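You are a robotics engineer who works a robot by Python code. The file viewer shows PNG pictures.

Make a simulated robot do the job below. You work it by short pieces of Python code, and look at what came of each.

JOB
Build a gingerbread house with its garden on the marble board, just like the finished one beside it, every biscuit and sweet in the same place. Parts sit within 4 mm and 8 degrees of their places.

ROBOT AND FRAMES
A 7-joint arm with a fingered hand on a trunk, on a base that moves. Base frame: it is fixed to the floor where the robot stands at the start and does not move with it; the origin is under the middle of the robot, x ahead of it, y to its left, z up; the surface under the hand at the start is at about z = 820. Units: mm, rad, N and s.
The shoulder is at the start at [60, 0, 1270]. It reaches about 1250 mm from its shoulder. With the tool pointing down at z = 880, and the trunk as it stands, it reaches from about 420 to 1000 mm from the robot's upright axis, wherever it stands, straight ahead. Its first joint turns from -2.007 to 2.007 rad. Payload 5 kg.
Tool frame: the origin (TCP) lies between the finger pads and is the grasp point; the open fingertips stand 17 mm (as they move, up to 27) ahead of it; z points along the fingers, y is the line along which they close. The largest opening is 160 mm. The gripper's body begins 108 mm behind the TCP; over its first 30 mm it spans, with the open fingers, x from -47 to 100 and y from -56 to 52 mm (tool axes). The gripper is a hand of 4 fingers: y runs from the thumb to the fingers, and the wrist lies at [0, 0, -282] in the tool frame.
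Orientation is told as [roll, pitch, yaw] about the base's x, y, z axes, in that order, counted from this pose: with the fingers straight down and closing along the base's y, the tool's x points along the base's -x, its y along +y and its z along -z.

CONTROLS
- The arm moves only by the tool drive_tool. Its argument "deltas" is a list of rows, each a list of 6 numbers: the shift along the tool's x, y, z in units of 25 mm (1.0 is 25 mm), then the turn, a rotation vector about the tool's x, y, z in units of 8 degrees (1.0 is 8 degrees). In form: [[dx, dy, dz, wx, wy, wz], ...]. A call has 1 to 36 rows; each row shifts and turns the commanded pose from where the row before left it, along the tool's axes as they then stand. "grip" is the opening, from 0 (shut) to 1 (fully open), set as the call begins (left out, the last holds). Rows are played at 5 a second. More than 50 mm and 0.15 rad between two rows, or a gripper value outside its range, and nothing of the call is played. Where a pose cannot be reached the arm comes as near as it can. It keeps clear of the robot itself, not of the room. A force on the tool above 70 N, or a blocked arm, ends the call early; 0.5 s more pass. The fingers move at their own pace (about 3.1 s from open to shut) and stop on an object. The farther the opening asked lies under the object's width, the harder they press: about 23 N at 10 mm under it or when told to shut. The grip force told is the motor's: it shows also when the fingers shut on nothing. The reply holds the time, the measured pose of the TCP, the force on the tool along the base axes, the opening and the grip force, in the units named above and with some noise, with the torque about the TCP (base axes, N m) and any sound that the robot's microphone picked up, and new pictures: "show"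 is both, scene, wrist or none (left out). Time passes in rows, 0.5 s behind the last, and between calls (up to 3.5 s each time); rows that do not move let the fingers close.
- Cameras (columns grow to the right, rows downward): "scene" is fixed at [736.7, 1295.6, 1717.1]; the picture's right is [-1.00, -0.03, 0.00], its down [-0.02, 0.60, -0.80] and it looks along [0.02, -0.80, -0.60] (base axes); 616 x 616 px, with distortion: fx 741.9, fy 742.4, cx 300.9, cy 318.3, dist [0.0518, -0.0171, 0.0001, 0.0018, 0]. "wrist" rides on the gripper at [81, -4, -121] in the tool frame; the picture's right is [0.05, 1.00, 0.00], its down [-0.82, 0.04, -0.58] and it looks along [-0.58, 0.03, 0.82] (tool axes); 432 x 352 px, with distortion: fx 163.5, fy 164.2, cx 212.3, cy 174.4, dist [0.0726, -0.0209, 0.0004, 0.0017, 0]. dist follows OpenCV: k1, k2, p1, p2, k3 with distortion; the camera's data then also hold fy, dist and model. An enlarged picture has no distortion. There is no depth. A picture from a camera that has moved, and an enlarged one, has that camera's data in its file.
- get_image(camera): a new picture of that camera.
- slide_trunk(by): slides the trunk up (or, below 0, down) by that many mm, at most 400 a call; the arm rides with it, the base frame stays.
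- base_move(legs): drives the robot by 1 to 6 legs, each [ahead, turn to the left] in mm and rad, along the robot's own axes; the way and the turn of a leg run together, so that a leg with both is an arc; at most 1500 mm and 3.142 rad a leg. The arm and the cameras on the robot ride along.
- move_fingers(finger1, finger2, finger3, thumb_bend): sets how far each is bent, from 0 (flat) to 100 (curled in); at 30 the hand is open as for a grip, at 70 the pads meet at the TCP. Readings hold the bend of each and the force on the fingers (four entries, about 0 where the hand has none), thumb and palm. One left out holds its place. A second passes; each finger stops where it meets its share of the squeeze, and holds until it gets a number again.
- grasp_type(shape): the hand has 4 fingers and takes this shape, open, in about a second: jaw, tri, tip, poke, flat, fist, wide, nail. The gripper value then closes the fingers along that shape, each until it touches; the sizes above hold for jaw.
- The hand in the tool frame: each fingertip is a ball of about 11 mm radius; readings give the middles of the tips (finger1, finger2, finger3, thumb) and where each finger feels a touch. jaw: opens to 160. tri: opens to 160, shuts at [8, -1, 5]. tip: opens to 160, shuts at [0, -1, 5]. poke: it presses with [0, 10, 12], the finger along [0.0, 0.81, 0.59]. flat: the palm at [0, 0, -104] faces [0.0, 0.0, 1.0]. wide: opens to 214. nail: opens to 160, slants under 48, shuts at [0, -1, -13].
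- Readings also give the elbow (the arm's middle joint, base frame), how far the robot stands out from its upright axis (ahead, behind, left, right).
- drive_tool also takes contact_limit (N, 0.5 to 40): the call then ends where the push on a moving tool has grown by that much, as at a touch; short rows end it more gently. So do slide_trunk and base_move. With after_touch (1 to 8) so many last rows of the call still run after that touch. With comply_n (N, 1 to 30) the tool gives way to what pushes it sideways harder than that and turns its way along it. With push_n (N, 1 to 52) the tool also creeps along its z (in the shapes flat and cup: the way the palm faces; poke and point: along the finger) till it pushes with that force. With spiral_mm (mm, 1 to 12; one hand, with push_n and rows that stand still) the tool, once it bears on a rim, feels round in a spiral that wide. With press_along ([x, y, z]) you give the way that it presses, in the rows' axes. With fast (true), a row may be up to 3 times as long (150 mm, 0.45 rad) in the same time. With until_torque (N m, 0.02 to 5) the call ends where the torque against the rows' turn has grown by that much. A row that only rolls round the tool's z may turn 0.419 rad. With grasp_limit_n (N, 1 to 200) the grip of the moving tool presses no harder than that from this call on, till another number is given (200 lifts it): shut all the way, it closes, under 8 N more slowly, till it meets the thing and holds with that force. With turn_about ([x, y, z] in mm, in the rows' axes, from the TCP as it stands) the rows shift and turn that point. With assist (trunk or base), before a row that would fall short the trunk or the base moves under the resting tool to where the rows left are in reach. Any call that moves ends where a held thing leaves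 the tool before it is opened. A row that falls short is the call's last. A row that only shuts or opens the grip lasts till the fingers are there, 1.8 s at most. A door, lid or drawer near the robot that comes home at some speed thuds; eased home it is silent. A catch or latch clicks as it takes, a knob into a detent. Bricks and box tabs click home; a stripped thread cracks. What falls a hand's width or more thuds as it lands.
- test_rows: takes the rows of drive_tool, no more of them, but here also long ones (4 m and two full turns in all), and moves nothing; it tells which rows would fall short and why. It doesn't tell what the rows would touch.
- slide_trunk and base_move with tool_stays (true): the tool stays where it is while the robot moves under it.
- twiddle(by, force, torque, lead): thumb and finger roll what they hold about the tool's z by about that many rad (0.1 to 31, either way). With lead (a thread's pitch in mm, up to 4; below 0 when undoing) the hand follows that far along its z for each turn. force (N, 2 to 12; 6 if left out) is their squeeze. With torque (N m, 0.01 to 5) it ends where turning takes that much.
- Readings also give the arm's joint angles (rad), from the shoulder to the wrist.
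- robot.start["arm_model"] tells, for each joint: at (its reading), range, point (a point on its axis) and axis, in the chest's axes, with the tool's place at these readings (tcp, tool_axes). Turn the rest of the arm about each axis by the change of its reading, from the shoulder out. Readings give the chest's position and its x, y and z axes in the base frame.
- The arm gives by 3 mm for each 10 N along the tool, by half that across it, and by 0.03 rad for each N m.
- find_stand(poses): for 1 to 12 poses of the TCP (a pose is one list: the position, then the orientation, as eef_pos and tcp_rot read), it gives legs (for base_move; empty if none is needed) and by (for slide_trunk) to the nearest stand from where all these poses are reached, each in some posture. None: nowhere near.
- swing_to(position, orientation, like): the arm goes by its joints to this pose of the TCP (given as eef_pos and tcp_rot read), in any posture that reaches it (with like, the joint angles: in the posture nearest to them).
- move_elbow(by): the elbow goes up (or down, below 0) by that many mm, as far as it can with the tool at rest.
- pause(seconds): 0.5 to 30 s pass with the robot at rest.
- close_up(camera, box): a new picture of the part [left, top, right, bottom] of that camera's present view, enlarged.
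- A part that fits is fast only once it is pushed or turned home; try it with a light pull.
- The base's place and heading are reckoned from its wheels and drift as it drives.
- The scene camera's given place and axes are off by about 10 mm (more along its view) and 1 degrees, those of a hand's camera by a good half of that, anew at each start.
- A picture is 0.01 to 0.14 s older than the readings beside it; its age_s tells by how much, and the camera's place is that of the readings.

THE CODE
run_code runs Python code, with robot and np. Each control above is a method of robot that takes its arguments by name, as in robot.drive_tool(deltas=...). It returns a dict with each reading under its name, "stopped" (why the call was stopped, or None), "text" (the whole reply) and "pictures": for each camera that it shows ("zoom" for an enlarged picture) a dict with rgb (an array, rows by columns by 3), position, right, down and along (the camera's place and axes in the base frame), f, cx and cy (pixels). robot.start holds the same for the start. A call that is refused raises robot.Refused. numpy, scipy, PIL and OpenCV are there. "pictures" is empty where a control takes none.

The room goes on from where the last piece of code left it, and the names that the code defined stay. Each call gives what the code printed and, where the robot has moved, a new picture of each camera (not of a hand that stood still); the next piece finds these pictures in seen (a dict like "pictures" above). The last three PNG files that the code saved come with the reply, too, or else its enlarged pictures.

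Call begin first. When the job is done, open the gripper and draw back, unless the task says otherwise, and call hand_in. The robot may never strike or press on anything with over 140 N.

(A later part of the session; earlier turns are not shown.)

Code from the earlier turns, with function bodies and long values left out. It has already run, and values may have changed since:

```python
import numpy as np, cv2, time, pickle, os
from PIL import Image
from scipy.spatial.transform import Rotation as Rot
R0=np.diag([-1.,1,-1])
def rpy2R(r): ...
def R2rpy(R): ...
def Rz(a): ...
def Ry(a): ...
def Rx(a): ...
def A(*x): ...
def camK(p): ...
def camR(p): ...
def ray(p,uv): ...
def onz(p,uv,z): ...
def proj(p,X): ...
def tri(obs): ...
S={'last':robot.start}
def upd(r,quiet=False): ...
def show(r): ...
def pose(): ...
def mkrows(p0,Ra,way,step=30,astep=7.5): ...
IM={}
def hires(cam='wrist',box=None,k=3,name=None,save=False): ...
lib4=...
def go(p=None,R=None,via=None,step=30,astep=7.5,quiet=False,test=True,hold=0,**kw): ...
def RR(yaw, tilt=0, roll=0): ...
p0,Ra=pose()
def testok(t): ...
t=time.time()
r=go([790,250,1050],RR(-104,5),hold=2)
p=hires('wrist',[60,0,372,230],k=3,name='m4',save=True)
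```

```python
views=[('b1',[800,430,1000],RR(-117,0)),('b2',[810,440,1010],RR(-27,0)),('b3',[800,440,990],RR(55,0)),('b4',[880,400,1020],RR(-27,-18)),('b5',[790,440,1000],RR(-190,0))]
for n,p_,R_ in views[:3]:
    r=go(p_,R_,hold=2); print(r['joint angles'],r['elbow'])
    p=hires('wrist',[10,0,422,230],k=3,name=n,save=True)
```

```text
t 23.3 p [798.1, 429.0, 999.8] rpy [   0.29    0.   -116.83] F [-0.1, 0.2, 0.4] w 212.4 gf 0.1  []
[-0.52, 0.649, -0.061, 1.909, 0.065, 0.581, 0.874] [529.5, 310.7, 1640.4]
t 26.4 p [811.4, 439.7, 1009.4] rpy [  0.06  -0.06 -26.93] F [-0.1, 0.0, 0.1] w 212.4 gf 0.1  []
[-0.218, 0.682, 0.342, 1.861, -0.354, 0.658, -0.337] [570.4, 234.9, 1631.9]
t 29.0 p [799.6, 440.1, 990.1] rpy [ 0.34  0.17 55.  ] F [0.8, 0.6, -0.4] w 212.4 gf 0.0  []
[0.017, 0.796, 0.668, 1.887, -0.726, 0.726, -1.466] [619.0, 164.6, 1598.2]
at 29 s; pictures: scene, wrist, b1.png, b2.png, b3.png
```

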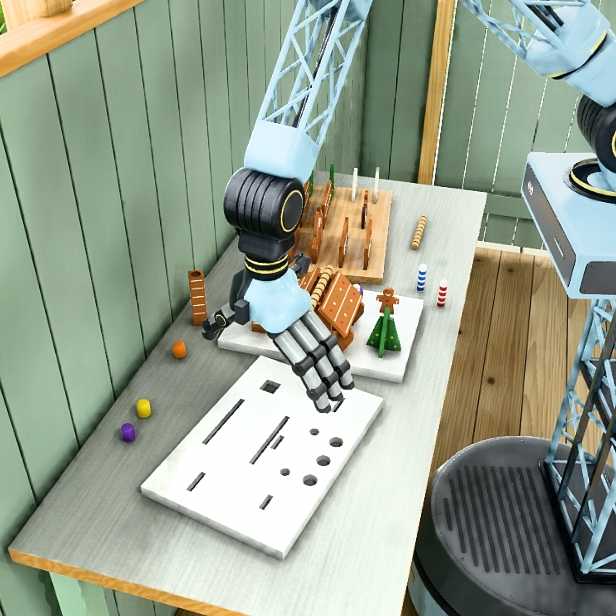

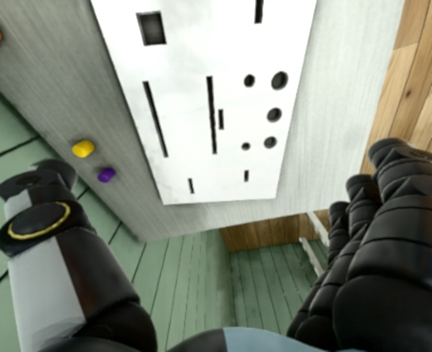

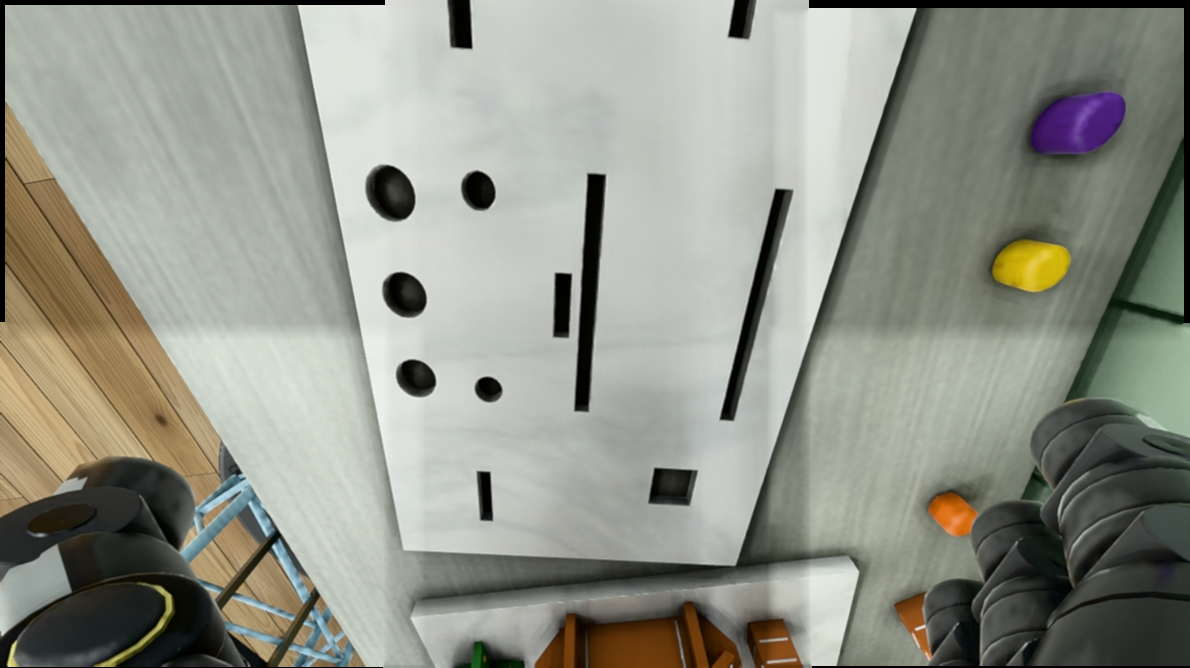

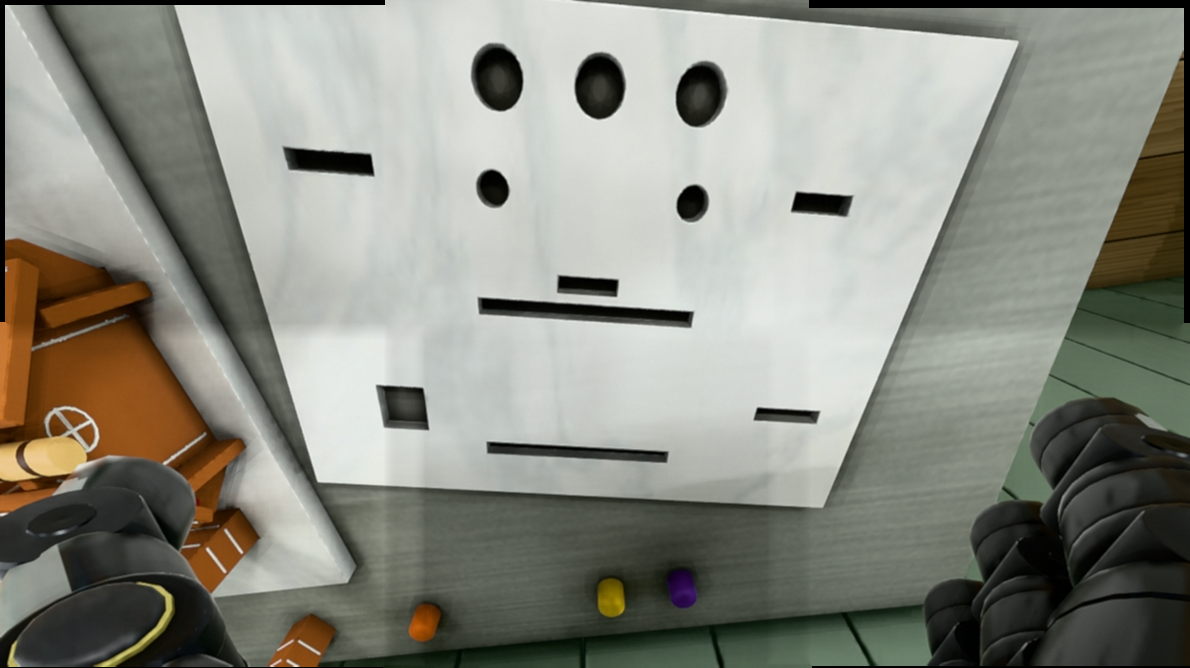

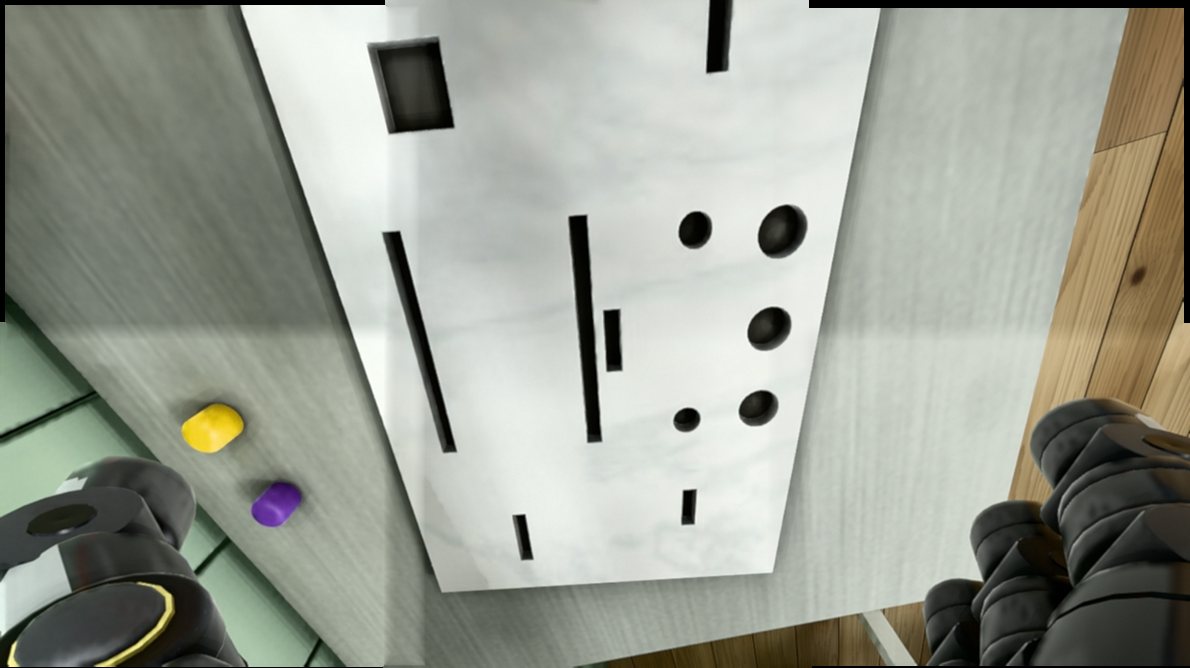

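```python
views=[('b4',[840,410,1040],RR(-27,-18)),('b5',[760,470,1020],RR(-27,20,12)),('b6',[800,440,1030],RR(-100,-15,-12)),('b7',[790,440,1020],RR(-200,0)),('b8',[810,450,950],RR(-150,0)),('b9',[810,450,1120],RR(-70,0))]
for n,p_,R_ in views:
    r=go(p_,R_,hold=2); print(r['joint angles'],r['elbow'])
    p=hires('wrist',[10,0,422,230],k=3,name=n,save=(n in('b4','b7','b8')))
```

```text
t 31.9 p [839.5, 411.9, 1039.8] rpy [  0.29  17.76 -27.1 ] F [-0.4, -0.3, 0.8] w 212.4 gf 0.1  []
[0.023, 0.794, 0.504, 1.653, -0.143, 0.976, -0.63] [616.8, 157.2, 1591.8]
t 34.5 p [761.0, 468.7, 1021.1] rpy [ 12.03 -19.88 -26.93] F [0.5, -0.5, -0.6] w 212.4 gf 0.1  []
[-0.845, 0.532, -0.222, 2.196, -0.901, 0.131, 0.4] [437.6, 356.8, 1679.0]
t 37.6 p [800.3, 438.9, 1028.8] rpy [-11.86  14.67 -99.87] F [1.2, 0.7, -0.1] w 212.4 gf 0.0  []
[-0.044, 0.686, 0.394, 1.861, 0.119, 0.696, 0.401] [585.2, 178.5, 1630.6]
t 40.9 p [790.9, 442.0, 1020.4] rpy [ -0.29  -0.34 159.8 ] F [0.2, -0.4, 0.3] w 212.4 gf 0.1  []
[-0.75, 0.641, -0.332, 1.908, 0.34, 0.649, 2.119] [490.6, 363.0, 1645.9]
t 43.1 p [809.6, 450.1, 950.1] rpy [ 6.0000e-02 -1.7000e-01 -1.4983e+02] F [0.2, -0.5, 0.5] w 212.4 gf 0.1  []
[-0.574, 0.754, -0.099, 1.85, 0.124, 0.546, 1.429] [554.2, 344.6, 1606.6]
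t 46.2 p [806.5, 448.6, 1119.4] rpy [ -0.17  -0.17 -70.02] F [0.0, 0.3, -0.2] w 212.4 gf 0.1  []
[-0.279, 0.518, 0.279, 1.824, -0.188, 0.824, 0.291] [505.2, 238.1, 1683.7]
at 46 s; pictures: scene, wrist, b4.png, b7.png, b8.png
```

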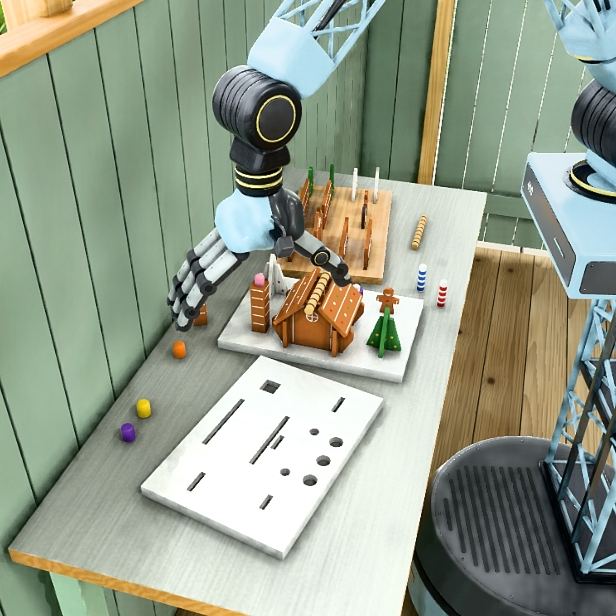

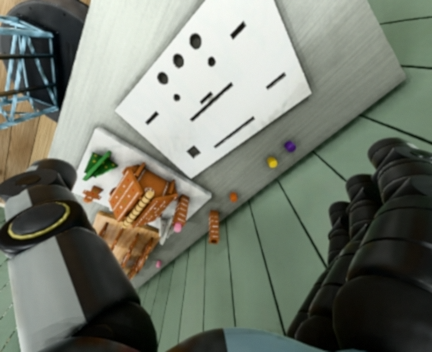

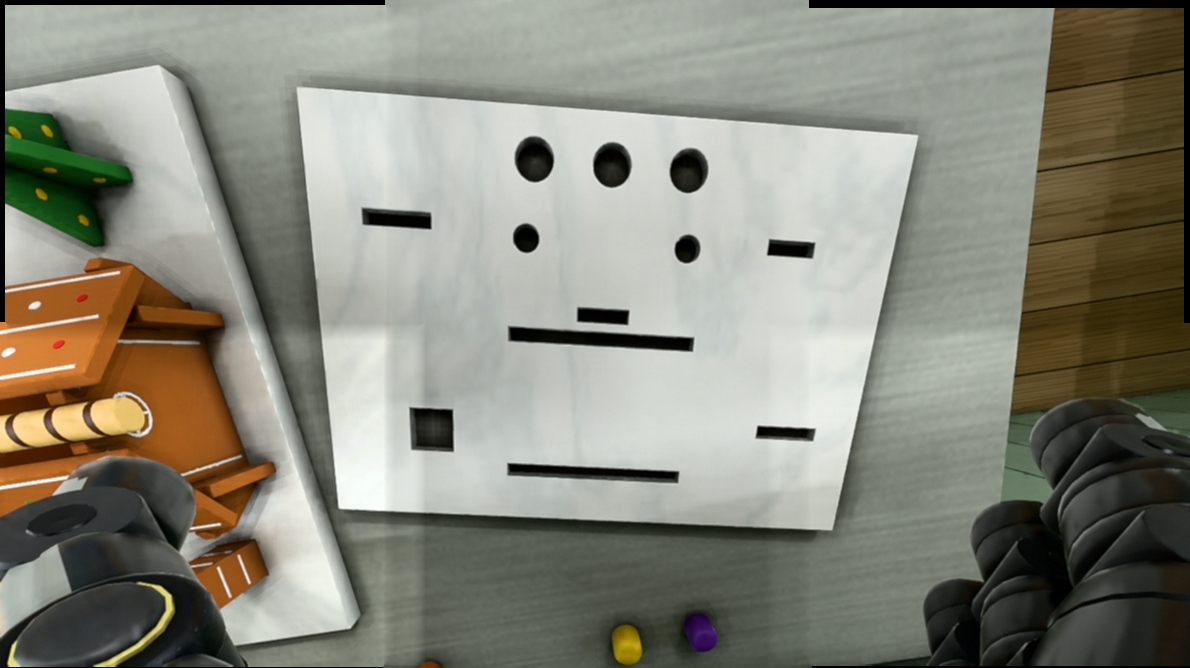

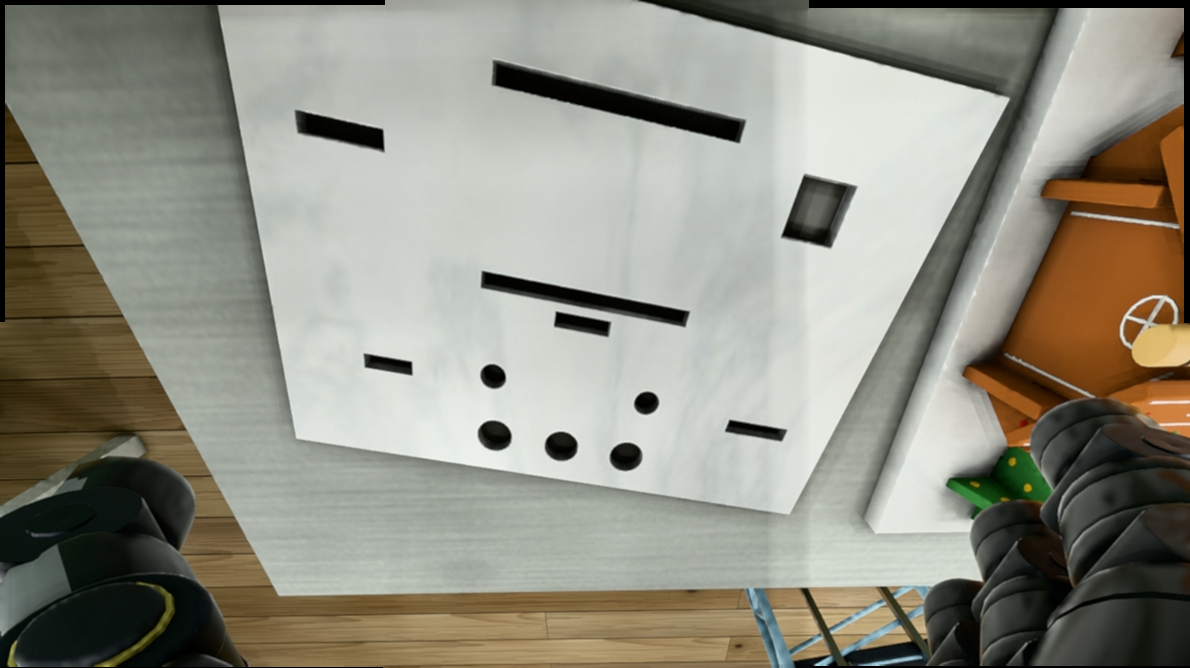

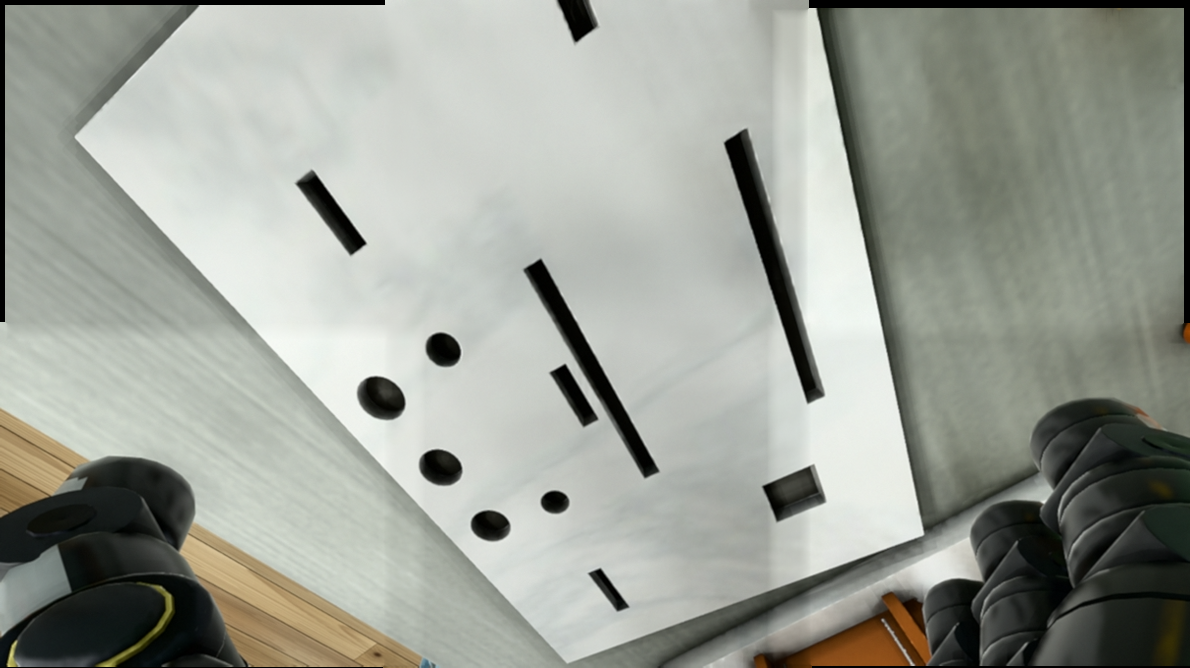

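```python
lib5=r'''
def rect(p,o,ex,ey,xr,yr,res=0.25):
    """picture on the plane o+x*ex+y*ey ; rows go from yr[1] down to yr[0]"""
    xs=np.arange(xr[0],xr[1],res); ys=np.arange(yr[1],yr[0],-res)
    X=A(o)+xs[None,:,None]*A(ex)+ys[:,None,None]*A(ey)
    Xc=(X-p['position'])@camR(p).T
    u=p['f']*Xc[...,0]/Xc[...,2]+p['cx']; v=p.get('fy',p['f'])*Xc[...,1]/Xc[...,2]+p['cy']
    u[Xc[...,2]<=1]=-10
    return cv2.remap(p['rgb'],u.astype(np.float32),v.astype(np.float32),cv2.INTER_CUBIC,borderValue=(0,0,255))
def grid(img,xr,yr,res,step=10,lab=20):
    im=img.copy(); ov=im.copy()
    for x in np.arange(np.ceil(xr[0]/step)*step,xr[1],step):
        u=int(round((x-xr[0])/res)); cv2.line(ov,(u,0),(u,im.shape[0]),(0,255,255),1)
    for y in np.arange(np.ceil(yr[0]/step)*step,yr[1],step):
        v=int(round((yr[1]-y)/res)); cv2.line(ov,(0,v),(im.shape[1],v),(0,255,255),1)
    im=cv2.addWeighted(im,0.7,ov,0.3,0)
    for x in np.arange(np.ceil(xr[0]/lab)*lab,xr[1],lab):
        cv2.putText(im,'%g'%x,(int((x-xr[0])/res)+1,11),0,0.38,(255,0,255),1,cv2.LINE_AA)
    for y in np.arange(np.ceil(yr[0]/lab)*lab,yr[1],lab):
        cv2.putText(im,'%g'%y,(1,int((yr[1]-y)/res)-1),0,0.38,(255,0,255),1,cv2.LINE_AA)
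    return im
def save(img,n): Image.fromarray(img).save(n+'.png')
'''
open('lib5.py','w').write(lib5); exec(lib5)
p=IM['b4']
names=['dY','dO','dP','cB','cR','tW','man','door','gF','gB','chim','tG']
uv0=[(534,159),(612,164),(688,170),(526,238),(687,248),(396,218),(791,249),(603,316),(601,339),(593,473),(432,429),(785,433)]
X0=onz(p,uv0,835); print(X0.round(1))
ang=np.degrees(np.arctan2(*(X0[2]-X0[0])[1::-1])); print(ang)
ex=Rz(ang)[:,0]; ey=Rz(ang)[:,1]; o=X0[8].copy()
loc0=(X0-o)@np.c_[ex,ey]; print(loc0.round(1))
def blobs(p,o,ex,ey,locs,res=0.25,xr=(-200,200),yr=(-150,150)):
    im=rect(p,o,ex,ey,xr,yr,res)
    g=im.astype(np.float32).mean(2)
    bad=((im[...,2]>200)&(im[...,0]<30))|(im.max(2)==0)&False
    # outside picture / empty tile area
    q=dict(p); q['rgb']=np.repeat((cv2.erode((cv2.morphologyEx((p['rgb'].max(2)>0).astype(np.uint8),cv2.MORPH_CLOSE,np.ones((3,3)))),np.ones((1,1)))*255)[...,None],3,2)
    bg=cv2.morphologyEx(cv2.GaussianBlur(g,(0,0),2),cv2.MORPH_CLOSE,np.ones((141,141),np.uint8))
    m=((g<0.68*bg)|bad).astype(np.uint8)
    n,lab,st,ce=cv2.connectedComponentsWithStats(m)
    out={}
    for k,l in zip(names,locs):
        c=np.c_[ce[:,0]*res+xr[0],yr[1]-ce[:,1]*res]
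        d=np.linalg.norm(c-l,axis=1); d[0]=1e9; d[st[:,4]*res*res<100]=1e9
        i=d.argmin()
        if d[i]<12 and st[i,4]*res*res<1500:
            out[k]=(c[i],st[i,2]*res,st[i,3]*res,st[i,4]*res*res)
    return out,im
B={}
for n in ['b%d'%i for i in range(1,10)]:
    B[n],im=blobs(IM[n],o,ex,ey,loc0)
    print(n,{k:(v[0].round(1).tolist(),v[1],v[2]) for k,v in B[n].items()})
```

```text
[[692.4 449.8 835. ]
 [713.9 491.5 835. ]
 [735.7 532.4 835. ]
 [728.4 426.3 835. ]
 [775.4 516.6 835. ]
 [685.6 358.3 835. ]
 [803.3 576.9 835. ]
 [790.2 451.7 835. ]
 [802.8 444.7 835. ]
 [884.1 402.2 835. ]
 [808.3 313.1 835. ]
 [914.6 537.8 835. ]]
62.33761622011309
[[-4.680e+01  1.001e+02]
 [ 2.000e-01  1.004e+02]
 [ 4.660e+01  1.001e+02]
 [-5.080e+01  5.730e+01]
 [ 5.100e+01  5.760e+01]
 [-1.309e+02  6.360e+01]
 [ 1.173e+02  6.100e+01]
 [ 4.000e-01  1.440e+01]
 [ 0.000e+00  0.000e+00]
 [ 1.000e-01 -9.180e+01]
 [-1.140e+02 -6.600e+01]
 [ 1.344e+02 -5.580e+01]]
b1 {'dY': ([-51.5, 96.6], np.float64(23.5), np.float64(23.75)), 'dO': ([-4.3, 96.5], np.float64(23.5), np.float64(23.75)), 'dP': ([42.6, 96.4], np.float64(23.5), np.float64(24.0)), 'cB': ([-55.6, 53.6], np.float64(16.5), np.float64(16.75)), 'cR': ([46.7, 53.5], np.float64(16.75), np.float64(16.75)), 'tW': ([-135.4, 59.9], np.float64(42.5), np.float64(9.5)), 'door': ([-4.4, 10.6], np.float64(34.25), np.float64(9.5)), 'gF': ([-4.3, -3.7], np.float64(124.25), np.float64(9.75)), 'gB': ([-4.9, -95.8], np.float64(124.25), np.float64(10.0)), 'chim': ([-119.0, -69.9], np.float64(30.0), np.float64(30.25))}
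b2 {'dY': ([-47.1, 98.1], np.float64(23.75), np.float64(23.5)), 'dO': ([-0.2, 98.1], np.float64(23.5), np.float64(23.75)), 'dP': ([46.6, 98.1], np.float64(23.5), np.float64(23.5)), 'cB': ([-51.3, 55.3], np.float64(16.5), np.float64(16.5)), 'cR': ([50.7, 55.3], np.float64(16.5), np.float64(16.5)), 'tW': ([-130.9, 61.6], np.float64(42.75), np.float64(9.5)), 'man': ([116.9, 59.3], np.float64(30.0), np.float64(9.25)), 'door': ([-0.5, 12.5], np.float64(34.25), np.float64(9.5)), 'gF': ([-0.5, -1.7], np.float64(124.0), np.float64(9.5)), 'gB': ([-0.5, -93.8], np.float64(124.25), np.float64(9.75)), 'chim': ([-114.7, -68.3], np.float64(30.0), np.float64(30.25)), 'tG': ([133.9, -57.9], np.float64(42.25), np.float64(9.5))}
b3 {'dY': ([-48.9, 101.4], np.float64(23.5), np.float64(24.0)), 'dO': ([-1.9, 101.4], np.float64(23.75), np.float64(23.75)), 'dP': ([45.1, 101.3], np.float64(23.5), np.float64(23.75)), 'cB': ([-52.9, 58.5], np.float64(16.5), np.float64(16.5)), 'cR': ([49.3, 58.5], np.float64(16.75), np.float64(16.75)), 'man': ([115.6, 62.6], np.float64(30.0), np.float64(9.75)), 'door': ([-1.7, 15.7], np.float64(34.25), np.float64(9.5)), 'gF': ([-1.9, 1.3], np.float64(124.25), np.float64(9.75)), 'gB': ([-1.5, -90.8], np.float64(124.25), np.float64(9.75)), 'chim': ([-116.2, -65.0], np.float64(30.0), np.float64(30.25)), 'tG': ([133.2, -55.1], np.float64(42.25), np.float64(9.5))}
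b4 {'dY': ([-46.8, 100.1], np.float64(23.75), np.float64(23.75)), 'dO': ([0.1, 100.0], np.float64(23.25), np.float64(23.75)), 'dP': ([46.9, 99.9], np.float64(23.5), np.float64(23.5)), 'cB': ([-51.0, 57.4], np.float64(16.5), np.float64(16.5)), 'cR': ([51.0, 57.3], np.float64(16.75), np.float64(16.75)), 'tW': ([-130.7, 63.5], np.float64(42.5), np.float64(9.75)), 'man': ([117.1, 61.2], np.float64(30.0), np.float64(9.75)), 'door': ([0.2, 14.6], np.float64(34.25), np.float64(9.5)), 'gF': ([-0.2, 0.1], np.float64(124.0), np.float64(9.5)), 'gB': ([-0.1, -91.7], np.float64(124.0), np.float64(9.75)), 'chim': ([-114.2, -66.3], np.float64(30.25), np.float64(30.25)), 'tG': ([134.4, -55.9], np.float64(42.0), np.float64(9.5))}
b5 {'dY': ([-47.5, 97.1], np.float64(23.75), np.float64(23.75)), 'dO': ([-0.4, 96.9], np.float64(23.5), np.float64(23.75)), 'dP': ([46.8, 96.8], np.float64(23.75), np.float64(24.0)), 'cB': ([-51.7, 54.0], np.float64(16.25), np.float64(16.5)), 'cR': ([50.8, 53.7], np.float64(16.75), np.float64(16.75)), 'tW': ([-131.6, 60.5], np.float64(42.5), np.float64(9.75)), 'man': ([117.6, 57.7], np.float64(30.5), np.float64(9.5)), 'door': ([-0.5, 10.9], np.float64(34.25), np.float64(9.5)), 'gF': ([-0.5, -3.4], np.float64(124.5), np.float64(10.0)), 'gB': ([-0.9, -96.0], np.float64(124.5), np.float64(9.5)), 'chim': ([-115.6, -69.8], np.float64(30.0), np.float64(30.0)), 'tG': ([134.6, -60.5], np.float64(42.75), np.float64(9.5))}
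b6 {'dY': ([-50.7, 96.5], np.float64(23.75), np.float64(23.75)), 'dO': ([-3.8, 96.4], np.float64(23.75), np.float64(24.0)), 'dP': ([43.1, 96.4], np.float64(23.5), np.float64(24.0)), 'cB': ([-54.7, 53.7], np.float64(16.5), np.float64(16.75)), 'cR': ([47.2, 53.6], np.float64(16.5), np.float64(16.5)), 'tW': ([-134.3, 60.0], np.float64(42.5), np.float64(9.75)), 'man': ([113.2, 57.6], np.float64(29.75), np.float64(9.75)), 'door': ([-3.7, 10.9], np.float64(34.25), np.float64(9.5)), 'gF': ([-3.7, -3.4], np.float64(123.75), np.float64(9.75)), 'gB': ([-4.1, -95.0], np.float64(123.25), np.float64(9.75)), 'chim': ([-117.6, -69.4], np.float64(30.0), np.float64(30.0)), 'tG': ([130.4, -59.4], np.float64(42.0), np.float64(9.5))}
b7 {'dY': ([-51.4, 99.2], np.float64(23.5), np.float64(23.5)), 'dO': ([-4.4, 99.3], np.float64(23.5), np.float64(24.0)), 'dP': ([42.6, 99.2], np.float64(23.5), np.float64(23.75)), 'cB': ([-55.6, 56.3], np.float64(16.5), np.float64(16.75)), 'cR': ([46.6, 56.3], np.float64(16.5), np.float64(16.75)), 'tW': ([-135.0, 62.4], np.float64(42.5), np.float64(9.75)), 'man': ([113.1, 60.4], np.float64(30.25), np.float64(9.5)), 'door': ([-4.7, 13.3], np.float64(34.25), np.float64(9.5)), 'gF': ([-4.4, -1.1], np.float64(124.25), np.float64(9.75)), 'gB': ([-4.8, -92.9], np.float64(124.25), np.float64(9.5)), 'chim': ([-118.9, -67.2], np.float64(29.75), np.float64(29.75)), 'tG': ([130.3, -57.3], np.float64(42.25), np.float64(9.75))}
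b8 {'dY': ([-52.8, 98.3], np.float64(24.0), np.float64(24.0)), 'dO': ([-5.6, 98.2], np.float64(23.75), np.float64(24.25)), 'dP': ([41.6, 98.0], np.float64(23.75), np.float64(24.25)), 'cB': ([-57.0, 55.0], np.float64(16.75), np.float64(16.75)), 'cR': ([45.7, 54.8], np.float64(16.75), np.float64(17.0)), 'tW': ([-137.2, 61.4], np.float64(42.75), np.float64(10.0)), 'man': ([112.5, 58.6], np.float64(30.25), np.float64(9.75)), 'door': ([-5.8, 11.8], np.float64(34.25), np.float64(9.75)), 'gF': ([-5.6, -2.7], np.float64(124.75), np.float64(10.25)), 'gB': ([-5.3, -95.0], np.float64(124.5), np.float64(10.0)), 'chim': ([-120.5, -69.0], np.float64(30.0), np.float64(30.25))}
b9 {'dY': ([-48.9, 96.6], np.float64(23.5), np.float64(23.5)), 'dO': ([-2.1, 96.4], np.float64(23.5), np.float64(23.5)), 'dP': ([44.5, 96.2], np.float64(23.25), np.float64(23.5)), 'cB': ([-53.0, 53.9], np.float64(16.5), np.float64(16.5)), 'cR': ([48.6, 53.6], np.float64(16.5), np.float64(16.25)), 'tW': ([-132.2, 60.3], np.float64(42.5), np.float64(9.5)), 'man': ([114.5, 57.3], np.float64(29.75), np.float64(9.5)), 'door': ([-2.3, 11.3], np.float64(34.0), np.float64(9.5)), 'gF': ([-2.3, -3.0], np.float64(123.5), np.float64(9.75)), 'gB': ([-2.3, -94.6], np.float64(123.5), np.float64(9.5)), 'chim': ([-116.5, -68.8], np.float64(29.75), np.float64(29.75)), 'tG': ([131.4, -59.3], np.float64(42.0), np.float64(9.75))}
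at 46 s; pictures: none, as the robot has not moved
```

```python
from scipy.optimize import least_squares
VN=['b%d'%i for i in range(1,10)]
OBS=[]
for vi,n in enumerate(VN):
    for k,v in B[n].items():
        X=o+v[0][0]*ex+v[0][1]*ey
        OBS.append((vi,names.index(k),proj(IM[n],X)))
# nominal mount from the pictures' data
for n in VN:
    p=IM[n]; R=rpy2R(p['state']['tcp_rot']); t=A(p['state']['eef_pos'])
    print(n,(R.T@(p['position']-t)).round(2),Rot.from_matrix(R.T@camR(p).T).as_rotvec(degrees=True).round(2))
def corr(p,h,e=np.zeros(6)):
    Rc=camR(p).T; q=dict(p)
    q['position']=p['position']+Rc@h[:3]+e[:3]
    Rn=Rot.from_rotvec(e[3:6]).as_matrix()@Rc@Rot.from_rotvec(h[3:6]).as_matrix()
    q['right'],q['down'],q['along']=Rn.T
    if len(h)>6:
        q['f']=p['f']*(1+h[6])
    return q
def res(x,sp=0.35,sr=0.0012,full=False):
    h=x[:7]; z=x[7]; P=np.c_[x[8:32].reshape(12,2),np.full(12,z)]; E=x[32:].reshape(-1,6)
    cams=[corr(IM[n],h,E[i]) for i,n in enumerate(VN)]
    r=[]
    for vi,c in enumerate(cams):
        ob=[q for q in OBS if q[0]==vi]
        r.append(((proj(c,P[[q[1] for q in ob]])-np.array([q[2] for q in ob]))/0.25).ravel())
    r=np.concatenate(r)
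    if full: return r*0.25
    return np.r_[r,(E[:,:3]/sp).ravel(),(E[:,3:]/sr).ravel(),h[6]/0.003]
x0=np.r_[np.zeros(7),835,X0[:,:2].ravel(),np.zeros(6*len(VN))]
sol=least_squares(res,x0,x_scale='jac',loss='soft_l1')
x=sol.x; J=sol.jac; sd=np.sqrt(np.diag(np.linalg.inv(J.T@J)))
print('h',x[:3].round(2),np.degrees(x[3:6]).round(3),x[6],'z',x[7]); print('sd',sd[:3].round(2),np.degrees(sd[3:6]).round(3),sd[6:10])
print('rms px',np.sqrt(np.mean(res(x,full=True)**2)))
E=x[32:].reshape(-1,6); print(E[:,:3].round(2)); print((E[:,3:]*1000).round(2))
PB=np.c_[x[8:32].reshape(12,2),np.full(12,x[7])]; print(dict(zip(names,PB.round(2).tolist())))
```

```text
b1 [  79.99   -3.66 -119.32] [-28.06 -26.74  84.01]
b2 [  81.97   -2.32 -119.78] [-28.03 -26.86  84.1 ]
b3 [  80.45   -3.97 -119.29] [-28.06 -26.68  84.  ]
b4 [  81.6    -2.6  -119.83] [-28.08 -26.77  84.17]
b5 [  82.08   -5.12 -120.05] [-28.27 -26.79  84.03]
b6 [  80.74   -4.48 -119.84] [-28.05 -26.75  84.02]
b7 [  80.85   -4.2  -120.97] [-28.14 -26.73  84.16]
b8 [  80.8    -4.98 -119.55] [-28.32 -26.71  84.22]
b9 [  80.28   -3.81 -119.83] [-28.15 -26.49  84.21]
h [-3.7  -0.02  1.67] [ 0.091  0.371 -0.243] 0.0007112702335973183 z 839.4165562023784
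sd [0.43 0.7  1.1 ] [0.048 0.134 0.169] [1.06950384e-03 1.07174645e+00 4.24366237e-01 4.40372311e-01]
rms px 0.14488105384975722
[[ 0.18  0.47 -0.  ]
 [-0.14 -0.15  0.3 ]
 [ 0.07 -0.02  0.2 ]
 [ 0.25 -0.6  -0.33]
 [ 0.17  0.09 -0.36]
 [ 0.1   0.5   0.04]
 [-0.4  -0.34 -0.3 ]
 [-0.32 -0.08  0.15]
 [-0.05  0.13  0.16]]
[[ 0.74 -0.14 -0.1 ]
 [-0.25 -0.1  -0.6 ]
 [ 0.38 -0.21 -1.24]
 [-1.58 -1.04 -0.21]
 [-0.03  0.36  0.57]
 [ 0.45  0.07  0.33]
 [-0.95  0.91 -0.09]
 [ 0.14 -0.38  0.28]
 [ 0.39  0.25  1.17]]
{'dY': [694.14, 445.66, 839.42], 'dO': [715.28, 486.52, 839.42], 'dP': [736.39, 527.34, 839.42], 'cB': [729.61, 422.8, 839.42], 'cR': [775.54, 511.66, 839.42], 'tW': [688.44, 356.3, 839.42], 'man': [801.87, 571.24, 839.42], 'door': [789.84, 447.95, 839.42], 'gF': [802.34, 441.53, 839.42], 'gB': [882.33, 400.13, 839.42], 'chim': [808.64, 312.24, 839.42], 'tG': [911.9, 533.48, 839.42]}
at 46 s; pictures: none, as the robot has not moved
```

```python
for sp,sr in [(0.01,0.00003),(0.35,0.00003),(0.01,0.001),(0.5,0.001)]:
    s2=least_squares(res,x,x_scale='jac',loss='soft_l1',kwargs=dict(sp=sp,sr=sr)); y=s2.x
    print(sp,sr,y[:3].round(2),np.degrees(y[3:6]).round(3),y[6].round(4),y[7].round(2),np.sqrt(np.mean(res(y,full=True)**2)).round(3))
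def mount(p,r):
    R=rpy2R(r['tcp_rot']); t=A(r['eef_pos'])
    return (R.T@(p['position']-t)).round(2),Rot.from_matrix(R.T@camR(p).T).as_rotvec(degrees=True).round(2)
for i in range(3):
    r=upd(robot.pause(seconds=1)); p=robot.get_image(camera='wrist')['pictures']['wrist']; print(p['position'],mount(p,r))
for i in range(6):
    r=upd(robot.drive_tool(deltas=[[0,0,0.04*(-1)**i,0,0,0]]+[[0]*6]*3,show='wrist')); p=r['pictures']['wrist']; print(p['position'],mount(p,r),r['joint angles'])
    p=robot.get_image(camera='wrist')['pictures']['wrist']; print('   ',p['position'],mount(p,r))
```

```text
0.01 3e-05 [-4.08  0.91  2.61] [ 0.245  0.458 -0.291] 0.0005 840.33 0.775
0.35 3e-05 [-3.74  0.27  1.44] [ 0.111  0.358 -0.204] 0.001 839.8 0.169
0.01 0.001 [-3.85 -0.38  2.15] [ 0.108  0.423 -0.271] 0.0002 838.26 0.185
0.5 0.001 [-3.69  0.06  1.59] [ 0.09   0.361 -0.227] 0.0007 839.64 0.143
t 47.2 p [806.5, 448.6, 1119.4] rpy [-1.700e-01 -6.000e-02 -7.002e+01] F [-0.7, 0.3, 0.6] w 212.4 gf 0.1  []
[ 775.7  523.2 1239. ] (array([  80.51,   -3.81, -119.67]), array([-28.23, -26.57,  84.22]))
t 48.2 p [806.5, 448.7, 1119.4] rpy [-1.700e-01 -6.000e-02 -7.002e+01] F [0.4, 0.1, -0.9] w 212.4 gf 0.1  []
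[ 775.7  523.2 1239. ] (array([  80.42,   -3.84, -119.67]), array([-28.23, -26.57,  84.22]))
t 49.2 p [806.5, 448.6, 1119.4] rpy [-1.700e-01 -6.000e-02 -7.002e+01] F [0.6, -0.4, -0.3] w 212.4 gf 0.0  []
[ 775.7  523.2 1239. ] (array([  80.51,   -3.81, -119.67]), array([-28.23, -26.57,  84.22]))
t 50.0 p [807.8, 449.3, 1117.8] rpy [ -0.17  -0.17 -70.02] F [0.3, 0.4, 0.4] w 212.4 gf 0.1  []
[ 775.8  525.2 1237. ] (array([  81.91,   -4.49, -119.43]), array([-28.13, -26.44,  84.13])) [-0.279, 0.522, 0.279, 1.824, -0.188, 0.822, 0.291]
    [ 775.8  525.2 1237. ] (array([  81.91,   -4.49, -119.43]), array([-28.13, -26.44,  84.13]))
t 50.9 p [809.1, 448.8, 1118.8] rpy [-1.700e-01 -6.000e-02 -7.002e+01] F [0.8, -0.3, 0.6] w 212.4 gf 0.1  []
[ 776.6  523.2 1238.8] (array([  80.91,   -5.48, -120.07]), array([-28.26, -26.59,  84.11])) [-0.279, 0.522, 0.279, 1.82, -0.188, 0.824, 0.291]
    [ 776.6  523.2 1238.8] (array([  80.91,   -5.48, -120.07]), array([-28.26, -26.59,  84.11]))
t 51.8 p [809.6, 449.5, 1117.6] rpy [ -0.17  -0.17 -70.02] F [-0.7, 0.6, 0.7] w 212.4 gf 0.0  []
[ 776.4  524.7 1236.5] (array([  81.66,   -5.86, -119.13]), array([-28.11, -26.46,  84.15])) [-0.281, 0.524, 0.278, 1.82, -0.19, 0.822, 0.291]
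    [ 776.4  524.7 1236.5] (array([  81.66,   -5.86, -119.13]), array([-28.11, -26.46,  84.15]))
t 52.7 p [807.1, 450.2, 1119.1] rpy [ -0.17  -0.17 -70.02] F [0.9, -0.7, -0.4] w 212.4 gf 0.1  []
[ 776.1  524.6 1238.7] (array([  80.16,   -4.07, -119.83]), array([-28.25, -26.45,  84.17])) [-0.279, 0.52, 0.279, 1.822, -0.188, 0.824, 0.291]
    [ 776.1  524.6 1238.7] (array([  80.16,   -4.07, -119.83]), array([-28.25, -26.45,  84.17]))
t 53.6 p [807.1, 450.2, 1119.1] rpy [-1.700e-01 -6.000e-02 -7.002e+01] F [0.3, -0.6, -0.6] w 212.4 gf 0.1  []
[ 776.1  524.6 1238.7] (array([  80.4 ,   -4.06, -119.67]), array([-28.32, -26.55,  84.15])) [-0.279, 0.52, 0.279, 1.822, -0.188, 0.824, 0.291]
    [ 776.1  524.6 1238.7] (array([  80.4 ,   -4.06, -119.67]), array([-28.32, -26.55,  84.15]))
t 54.5 p [807.1, 450.2, 1119.1] rpy [-1.700e-01 -6.000e-02 -7.002e+01] F [0.4, -1.2, 0.4] w 212.4 gf 0.0  []
[ 776.1  524.6 1238.7] (array([  80.4 ,   -4.06, -119.67]), array([-28.33, -26.55,  84.15])) [-0.279, 0.52, 0.279, 1.822, -0.188, 0.824, 0.291]
    [ 776.1  524.6 1238.7] (array([  80.4 ,   -4.06, -119.67]), array([-28.33, -26.55,  84.15]))
at 55 s; pictures: scene, wrist
```

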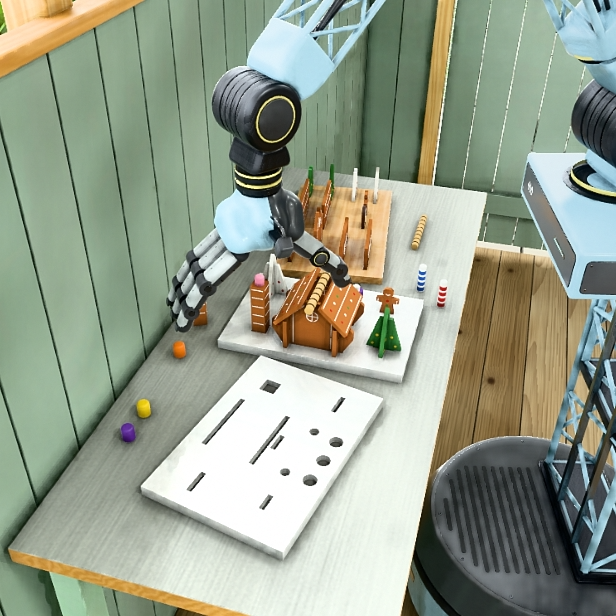

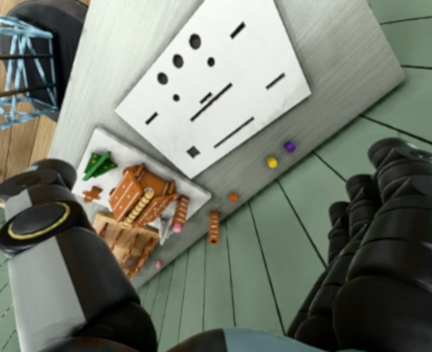

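```python
H=x[:7].copy(); H[6]=0.0005
ZB=839.6
angB=np.degrees(np.arctan2(*((PB[2]-PB[0])+(PB[4]-PB[3]))[1::-1])); print(angB, np.degrees(np.arctan2(*(PB[8]-PB[9])[1::-1]))-90)
angB=62.65
EX=Rz(angB)[:,0]; EY=Rz(angB)[:,1]; EZ=A(0,0,1); OB=(PB[8]+PB[9])/2; OB[2]=ZB
LOC=(PB-OB)@np.c_[EX,EY]; print(dict(zip(names,LOC.round(2).tolist())))
def C(p): return corr(p,H)
def locate(p,use=None,verbose=False,sp=1.0,sr=0.002):
    """camera pose from the board's sockets"""
    c=C(p)
    b,im=blobs(c,OB,EX,EY,LOC,yr=(-100,190))
    ks=[k for k in b if (use is None or k in use) and abs(b[k][1]-SZ[k][0])<1.3 and abs(b[k][2]-SZ[k][1])<1.3]
    uv=proj(c,np.array([OB+b[k][0][0]*EX+b[k][0][1]*EY for k in ks])); P=np.array([OB+LOC[names.index(k)]@np.array([EX,EY]) for k in ks])
    f=lambda e:np.r_[((proj(corr(p,H,e),P)-uv)/0.2).ravel(),e[:3]/sp,e[3:]/sr]
    s=least_squares(f,np.zeros(6),x_scale=[1,1,1,.003,.003,.003],loss='soft_l1')
    if verbose: print(ks,'rms',np.sqrt(np.mean((f(s.x)[:-6]*0.2)**2)).round(2),'e',s.x[:3].round(2),(s.x[3:]*1000).round(1))
    return corr(p,H,s.x)
b,_=blobs(C(IM['b2']),OB,EX,EY,LOC,yr=(-100,190)); SZ={k:(v[1],v[2]) for k,v in b.items()}; print(SZ)
# mean nominal mount
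ms=[mount(IM[n],IM[n]['state']) for n in IM]
Mt=np.mean([m[0] for m in ms],0); MR=Rot.from_rotvec(np.mean([m[1] for m in ms],0),degrees=True).as_matrix(); print(Mt,np.std([m[0] for m in ms],0))
MT=Mt+MR@H[:3]; MRc=MR@Rot.from_rotvec(H[3:6]).as_matrix(); print('true mount',MT)
def tcp_of(c):
    R=camR(c).T@MRc.T; return c['position']-R@MT,R
r=go([830,440,960],RR(-27.35),hold=2)
def look(k=2,box=[108,0,324,176],**kw):
    p=hires('wrist',box,k=k); c=locate(p,**kw); t,R=tcp_of(c); return t,R,c
for i in range(14):
    t,R,c=look(verbose=(i==0)); print(i,t.round(2),np.degrees(R2rpy(R)).round(2),S['last']['eef_pos'],tcp_of(C(hires('wrist',[108,0,324,176],k=2)))[0].round(1) if i<0 else '')
    d=0.4 if i<7 else -0.4
    upd(robot.drive_tool(deltas=[[d/25,0,0,0,0,0]]+[[0]*6]*2),True)
```

```text
62.656803459053755 62.63200277799788
{'dY': [-46.03, 143.04], 'dO': [-0.02, 143.04], 'dP': [45.93, 143.03], 'cB': [-50.04, 101.03], 'cR': [49.99, 101.06], 'tW': [-128.03, 107.05], 'man': [115.01, 105.05], 'door': [-0.03, 59.09], 'gF': [0.01, 45.03], 'gB': [-0.01, -45.03], 'chim': [-111.94, -19.96], 'tG': [132.01, -10.03]}
{'dY': (np.float64(23.25), np.float64(23.0)), 'dO': (np.float64(23.25), np.float64(23.25)), 'dP': (np.float64(23.0), np.float64(23.0)), 'cB': (np.float64(16.25), np.float64(16.0)), 'cR': (np.float64(16.25), np.float64(16.25)), 'tW': (np.float64(41.5), np.float64(9.25)), 'man': (np.float64(29.5), np.float64(9.25)), 'door': (np.float64(33.5), np.float64(9.25)), 'gF': (np.float64(121.25), np.float64(9.25)), 'gB': (np.float64(121.5), np.float64(9.25)), 'chim': (np.float64(29.5), np.float64(29.5)), 'tG': (np.float64(41.25), np.float64(9.25))}
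[  80.91         -4.13769231 -119.60384615] [0.7256403  0.97063147 0.71699736]
true mount [  79.77880861   -7.78649783 -118.22915593]
t 56.3 p [831.4, 439.8, 959.9] rpy [  0.23  -0.4  -27.22] F [0.0, 0.7, 0.3] w 212.4 gf 0.1  []
['cB', 'cR', 'man', 'door', 'gF', 'gB', 'chim', 'tG'] rms 0.13 e [-0.92 -0.02  0.74] [-0.3 -0.2  0.4]
0 [830.88 439.78 959.99] [  0.16  -0.45 -27.1 ] [831.4, 439.8, 959.9] 
1 [831.37 439.58 959.97] [  0.2   -0.49 -27.23] [831.8, 439.6, 960.0] 
2 [830.54 439.81 960.8 ] [  0.2   -0.5  -27.24] [831.0, 440.2, 960.4] 
3 [830.64 440.01 960.47] [  0.18  -0.5  -27.23] [831.1, 440.4, 960.1] 
4 [830.63 439.99 960.48] [  0.18  -0.5  -27.24] [831.1, 440.4, 960.2] 
5 [829.77 441.03 961.4 ] [  0.22  -0.48 -27.25] [829.4, 441.0, 961.7] 
6 [829.7  441.05 961.37] [  0.22  -0.48 -27.25] [829.3, 441.0, 961.6] 
7 [829.67 441.03 961.38] [  0.22  -0.48 -27.25] [829.3, 441.0, 961.6] 
8 [829.77 441.27 961.17] [  0.21  -0.49 -27.25] [829.4, 441.2, 961.4] 
9 [829.79 441.28 961.17] [  0.21  -0.49 -27.24] [829.4, 441.2, 961.4] 
10 [830.72 440.52 960.88] [  0.22  -0.55 -27.25] [829.6, 439.5, 960.4] 
11 [830.78 440.54 960.91] [  0.22  -0.56 -27.24] [829.6, 439.5, 960.4] 
12 [830.79 440.57 960.85] [  0.2   -0.57 -27.24] [829.7, 439.5, 960.4] 
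13 [830.78 440.56 960.86] [  0.21  -0.57 -27.24] [829.6, 439.5, 960.4]
at 66 s; pictures: scene, wrist, 208_zoom.png, 211_zoom.png, 214_zoom.png
```

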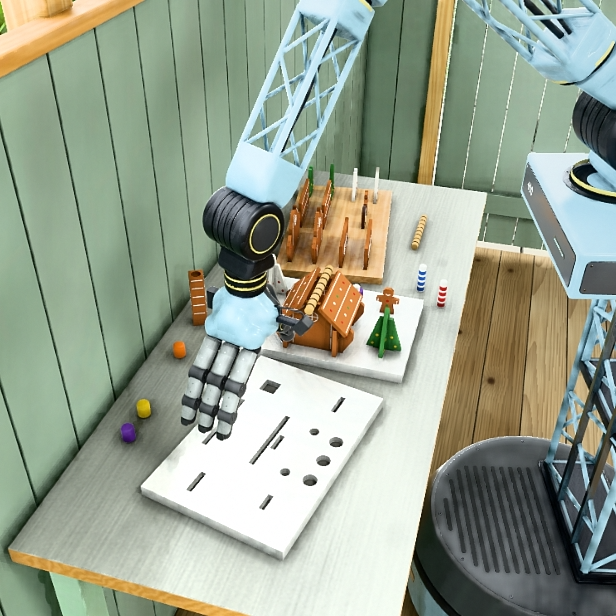

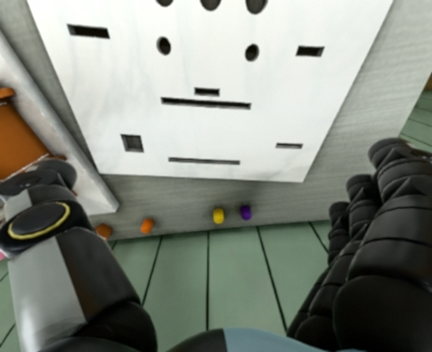

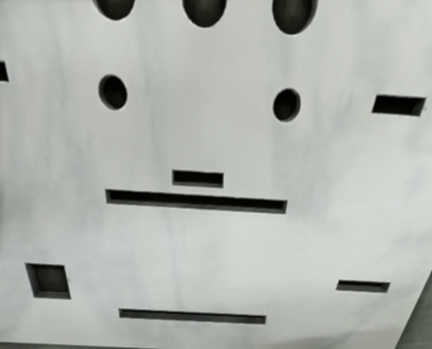

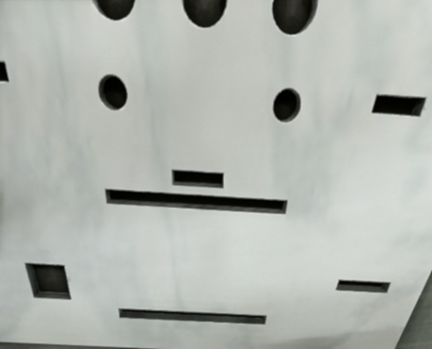

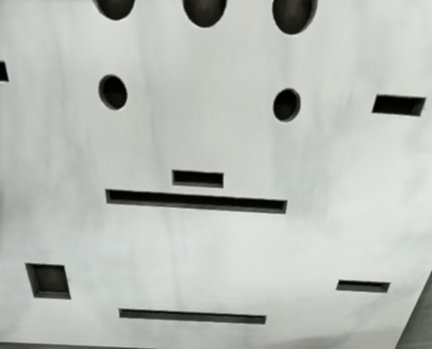

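```python
r=go([800,400,1080],RR(-20))
r=go([700,-150,1060],RR(-7),hold=2); print(r['joint angles'],r['elbow'])
p=hires('wrist',[10,0,422,230],k=3,name='r1',save=True)
r=go([700,-340,1040],RR(-7),hold=2); print(r['joint angles'],r['elbow'])
p=hires('wrist',[10,0,422,230],k=3,name='r2',save=True)
r=go([700,-220,1050],RR(-97),hold=2); print(r['joint angles'],r['elbow'])
p=hires('wrist',[10,0,422,230],k=3,name='r3',save=True)
```

```text
t 67.6 p [799.4, 399.4, 1081.5] rpy [  0.11   0.23 -20.23] F [-0.3, -0.3, -0.5] w 212.4 gf 0.0  []
t 72.2 p [701.8, -150.3, 1058.5] rpy [-0.06 -0.11 -6.65] F [0.0, -0.3, 0.8] w 212.4 gf 0.1  []
[0.976, 0.508, 0.501, 2.091, -0.403, 0.634, -1.667] [404.7, -69.1, 1688.4]
t 74.3 p [697.6, -340.8, 1043.0] rpy [-0.29 -0.17 -6.88] F [0.3, -0.6, 1.6] w 212.4 gf 0.1  []
[1.147, 0.698, 0.466, 1.773, -0.431, 0.768, -1.92] [397.0, -164.4, 1624.9]
t 77.4 p [703.1, -219.2, 1048.0] rpy [-6.000e-02  3.400e-01 -9.735e+01] F [-0.3, 0.2, -0.7] w 212.4 gf 0.1  []
[0.742, 0.532, 0.103, 1.984, -0.082, 0.634, -0.473] [451.8, -46.8, 1678.3]
at 77 s; pictures: scene, wrist, r1.png, r2.png, r3.png
```

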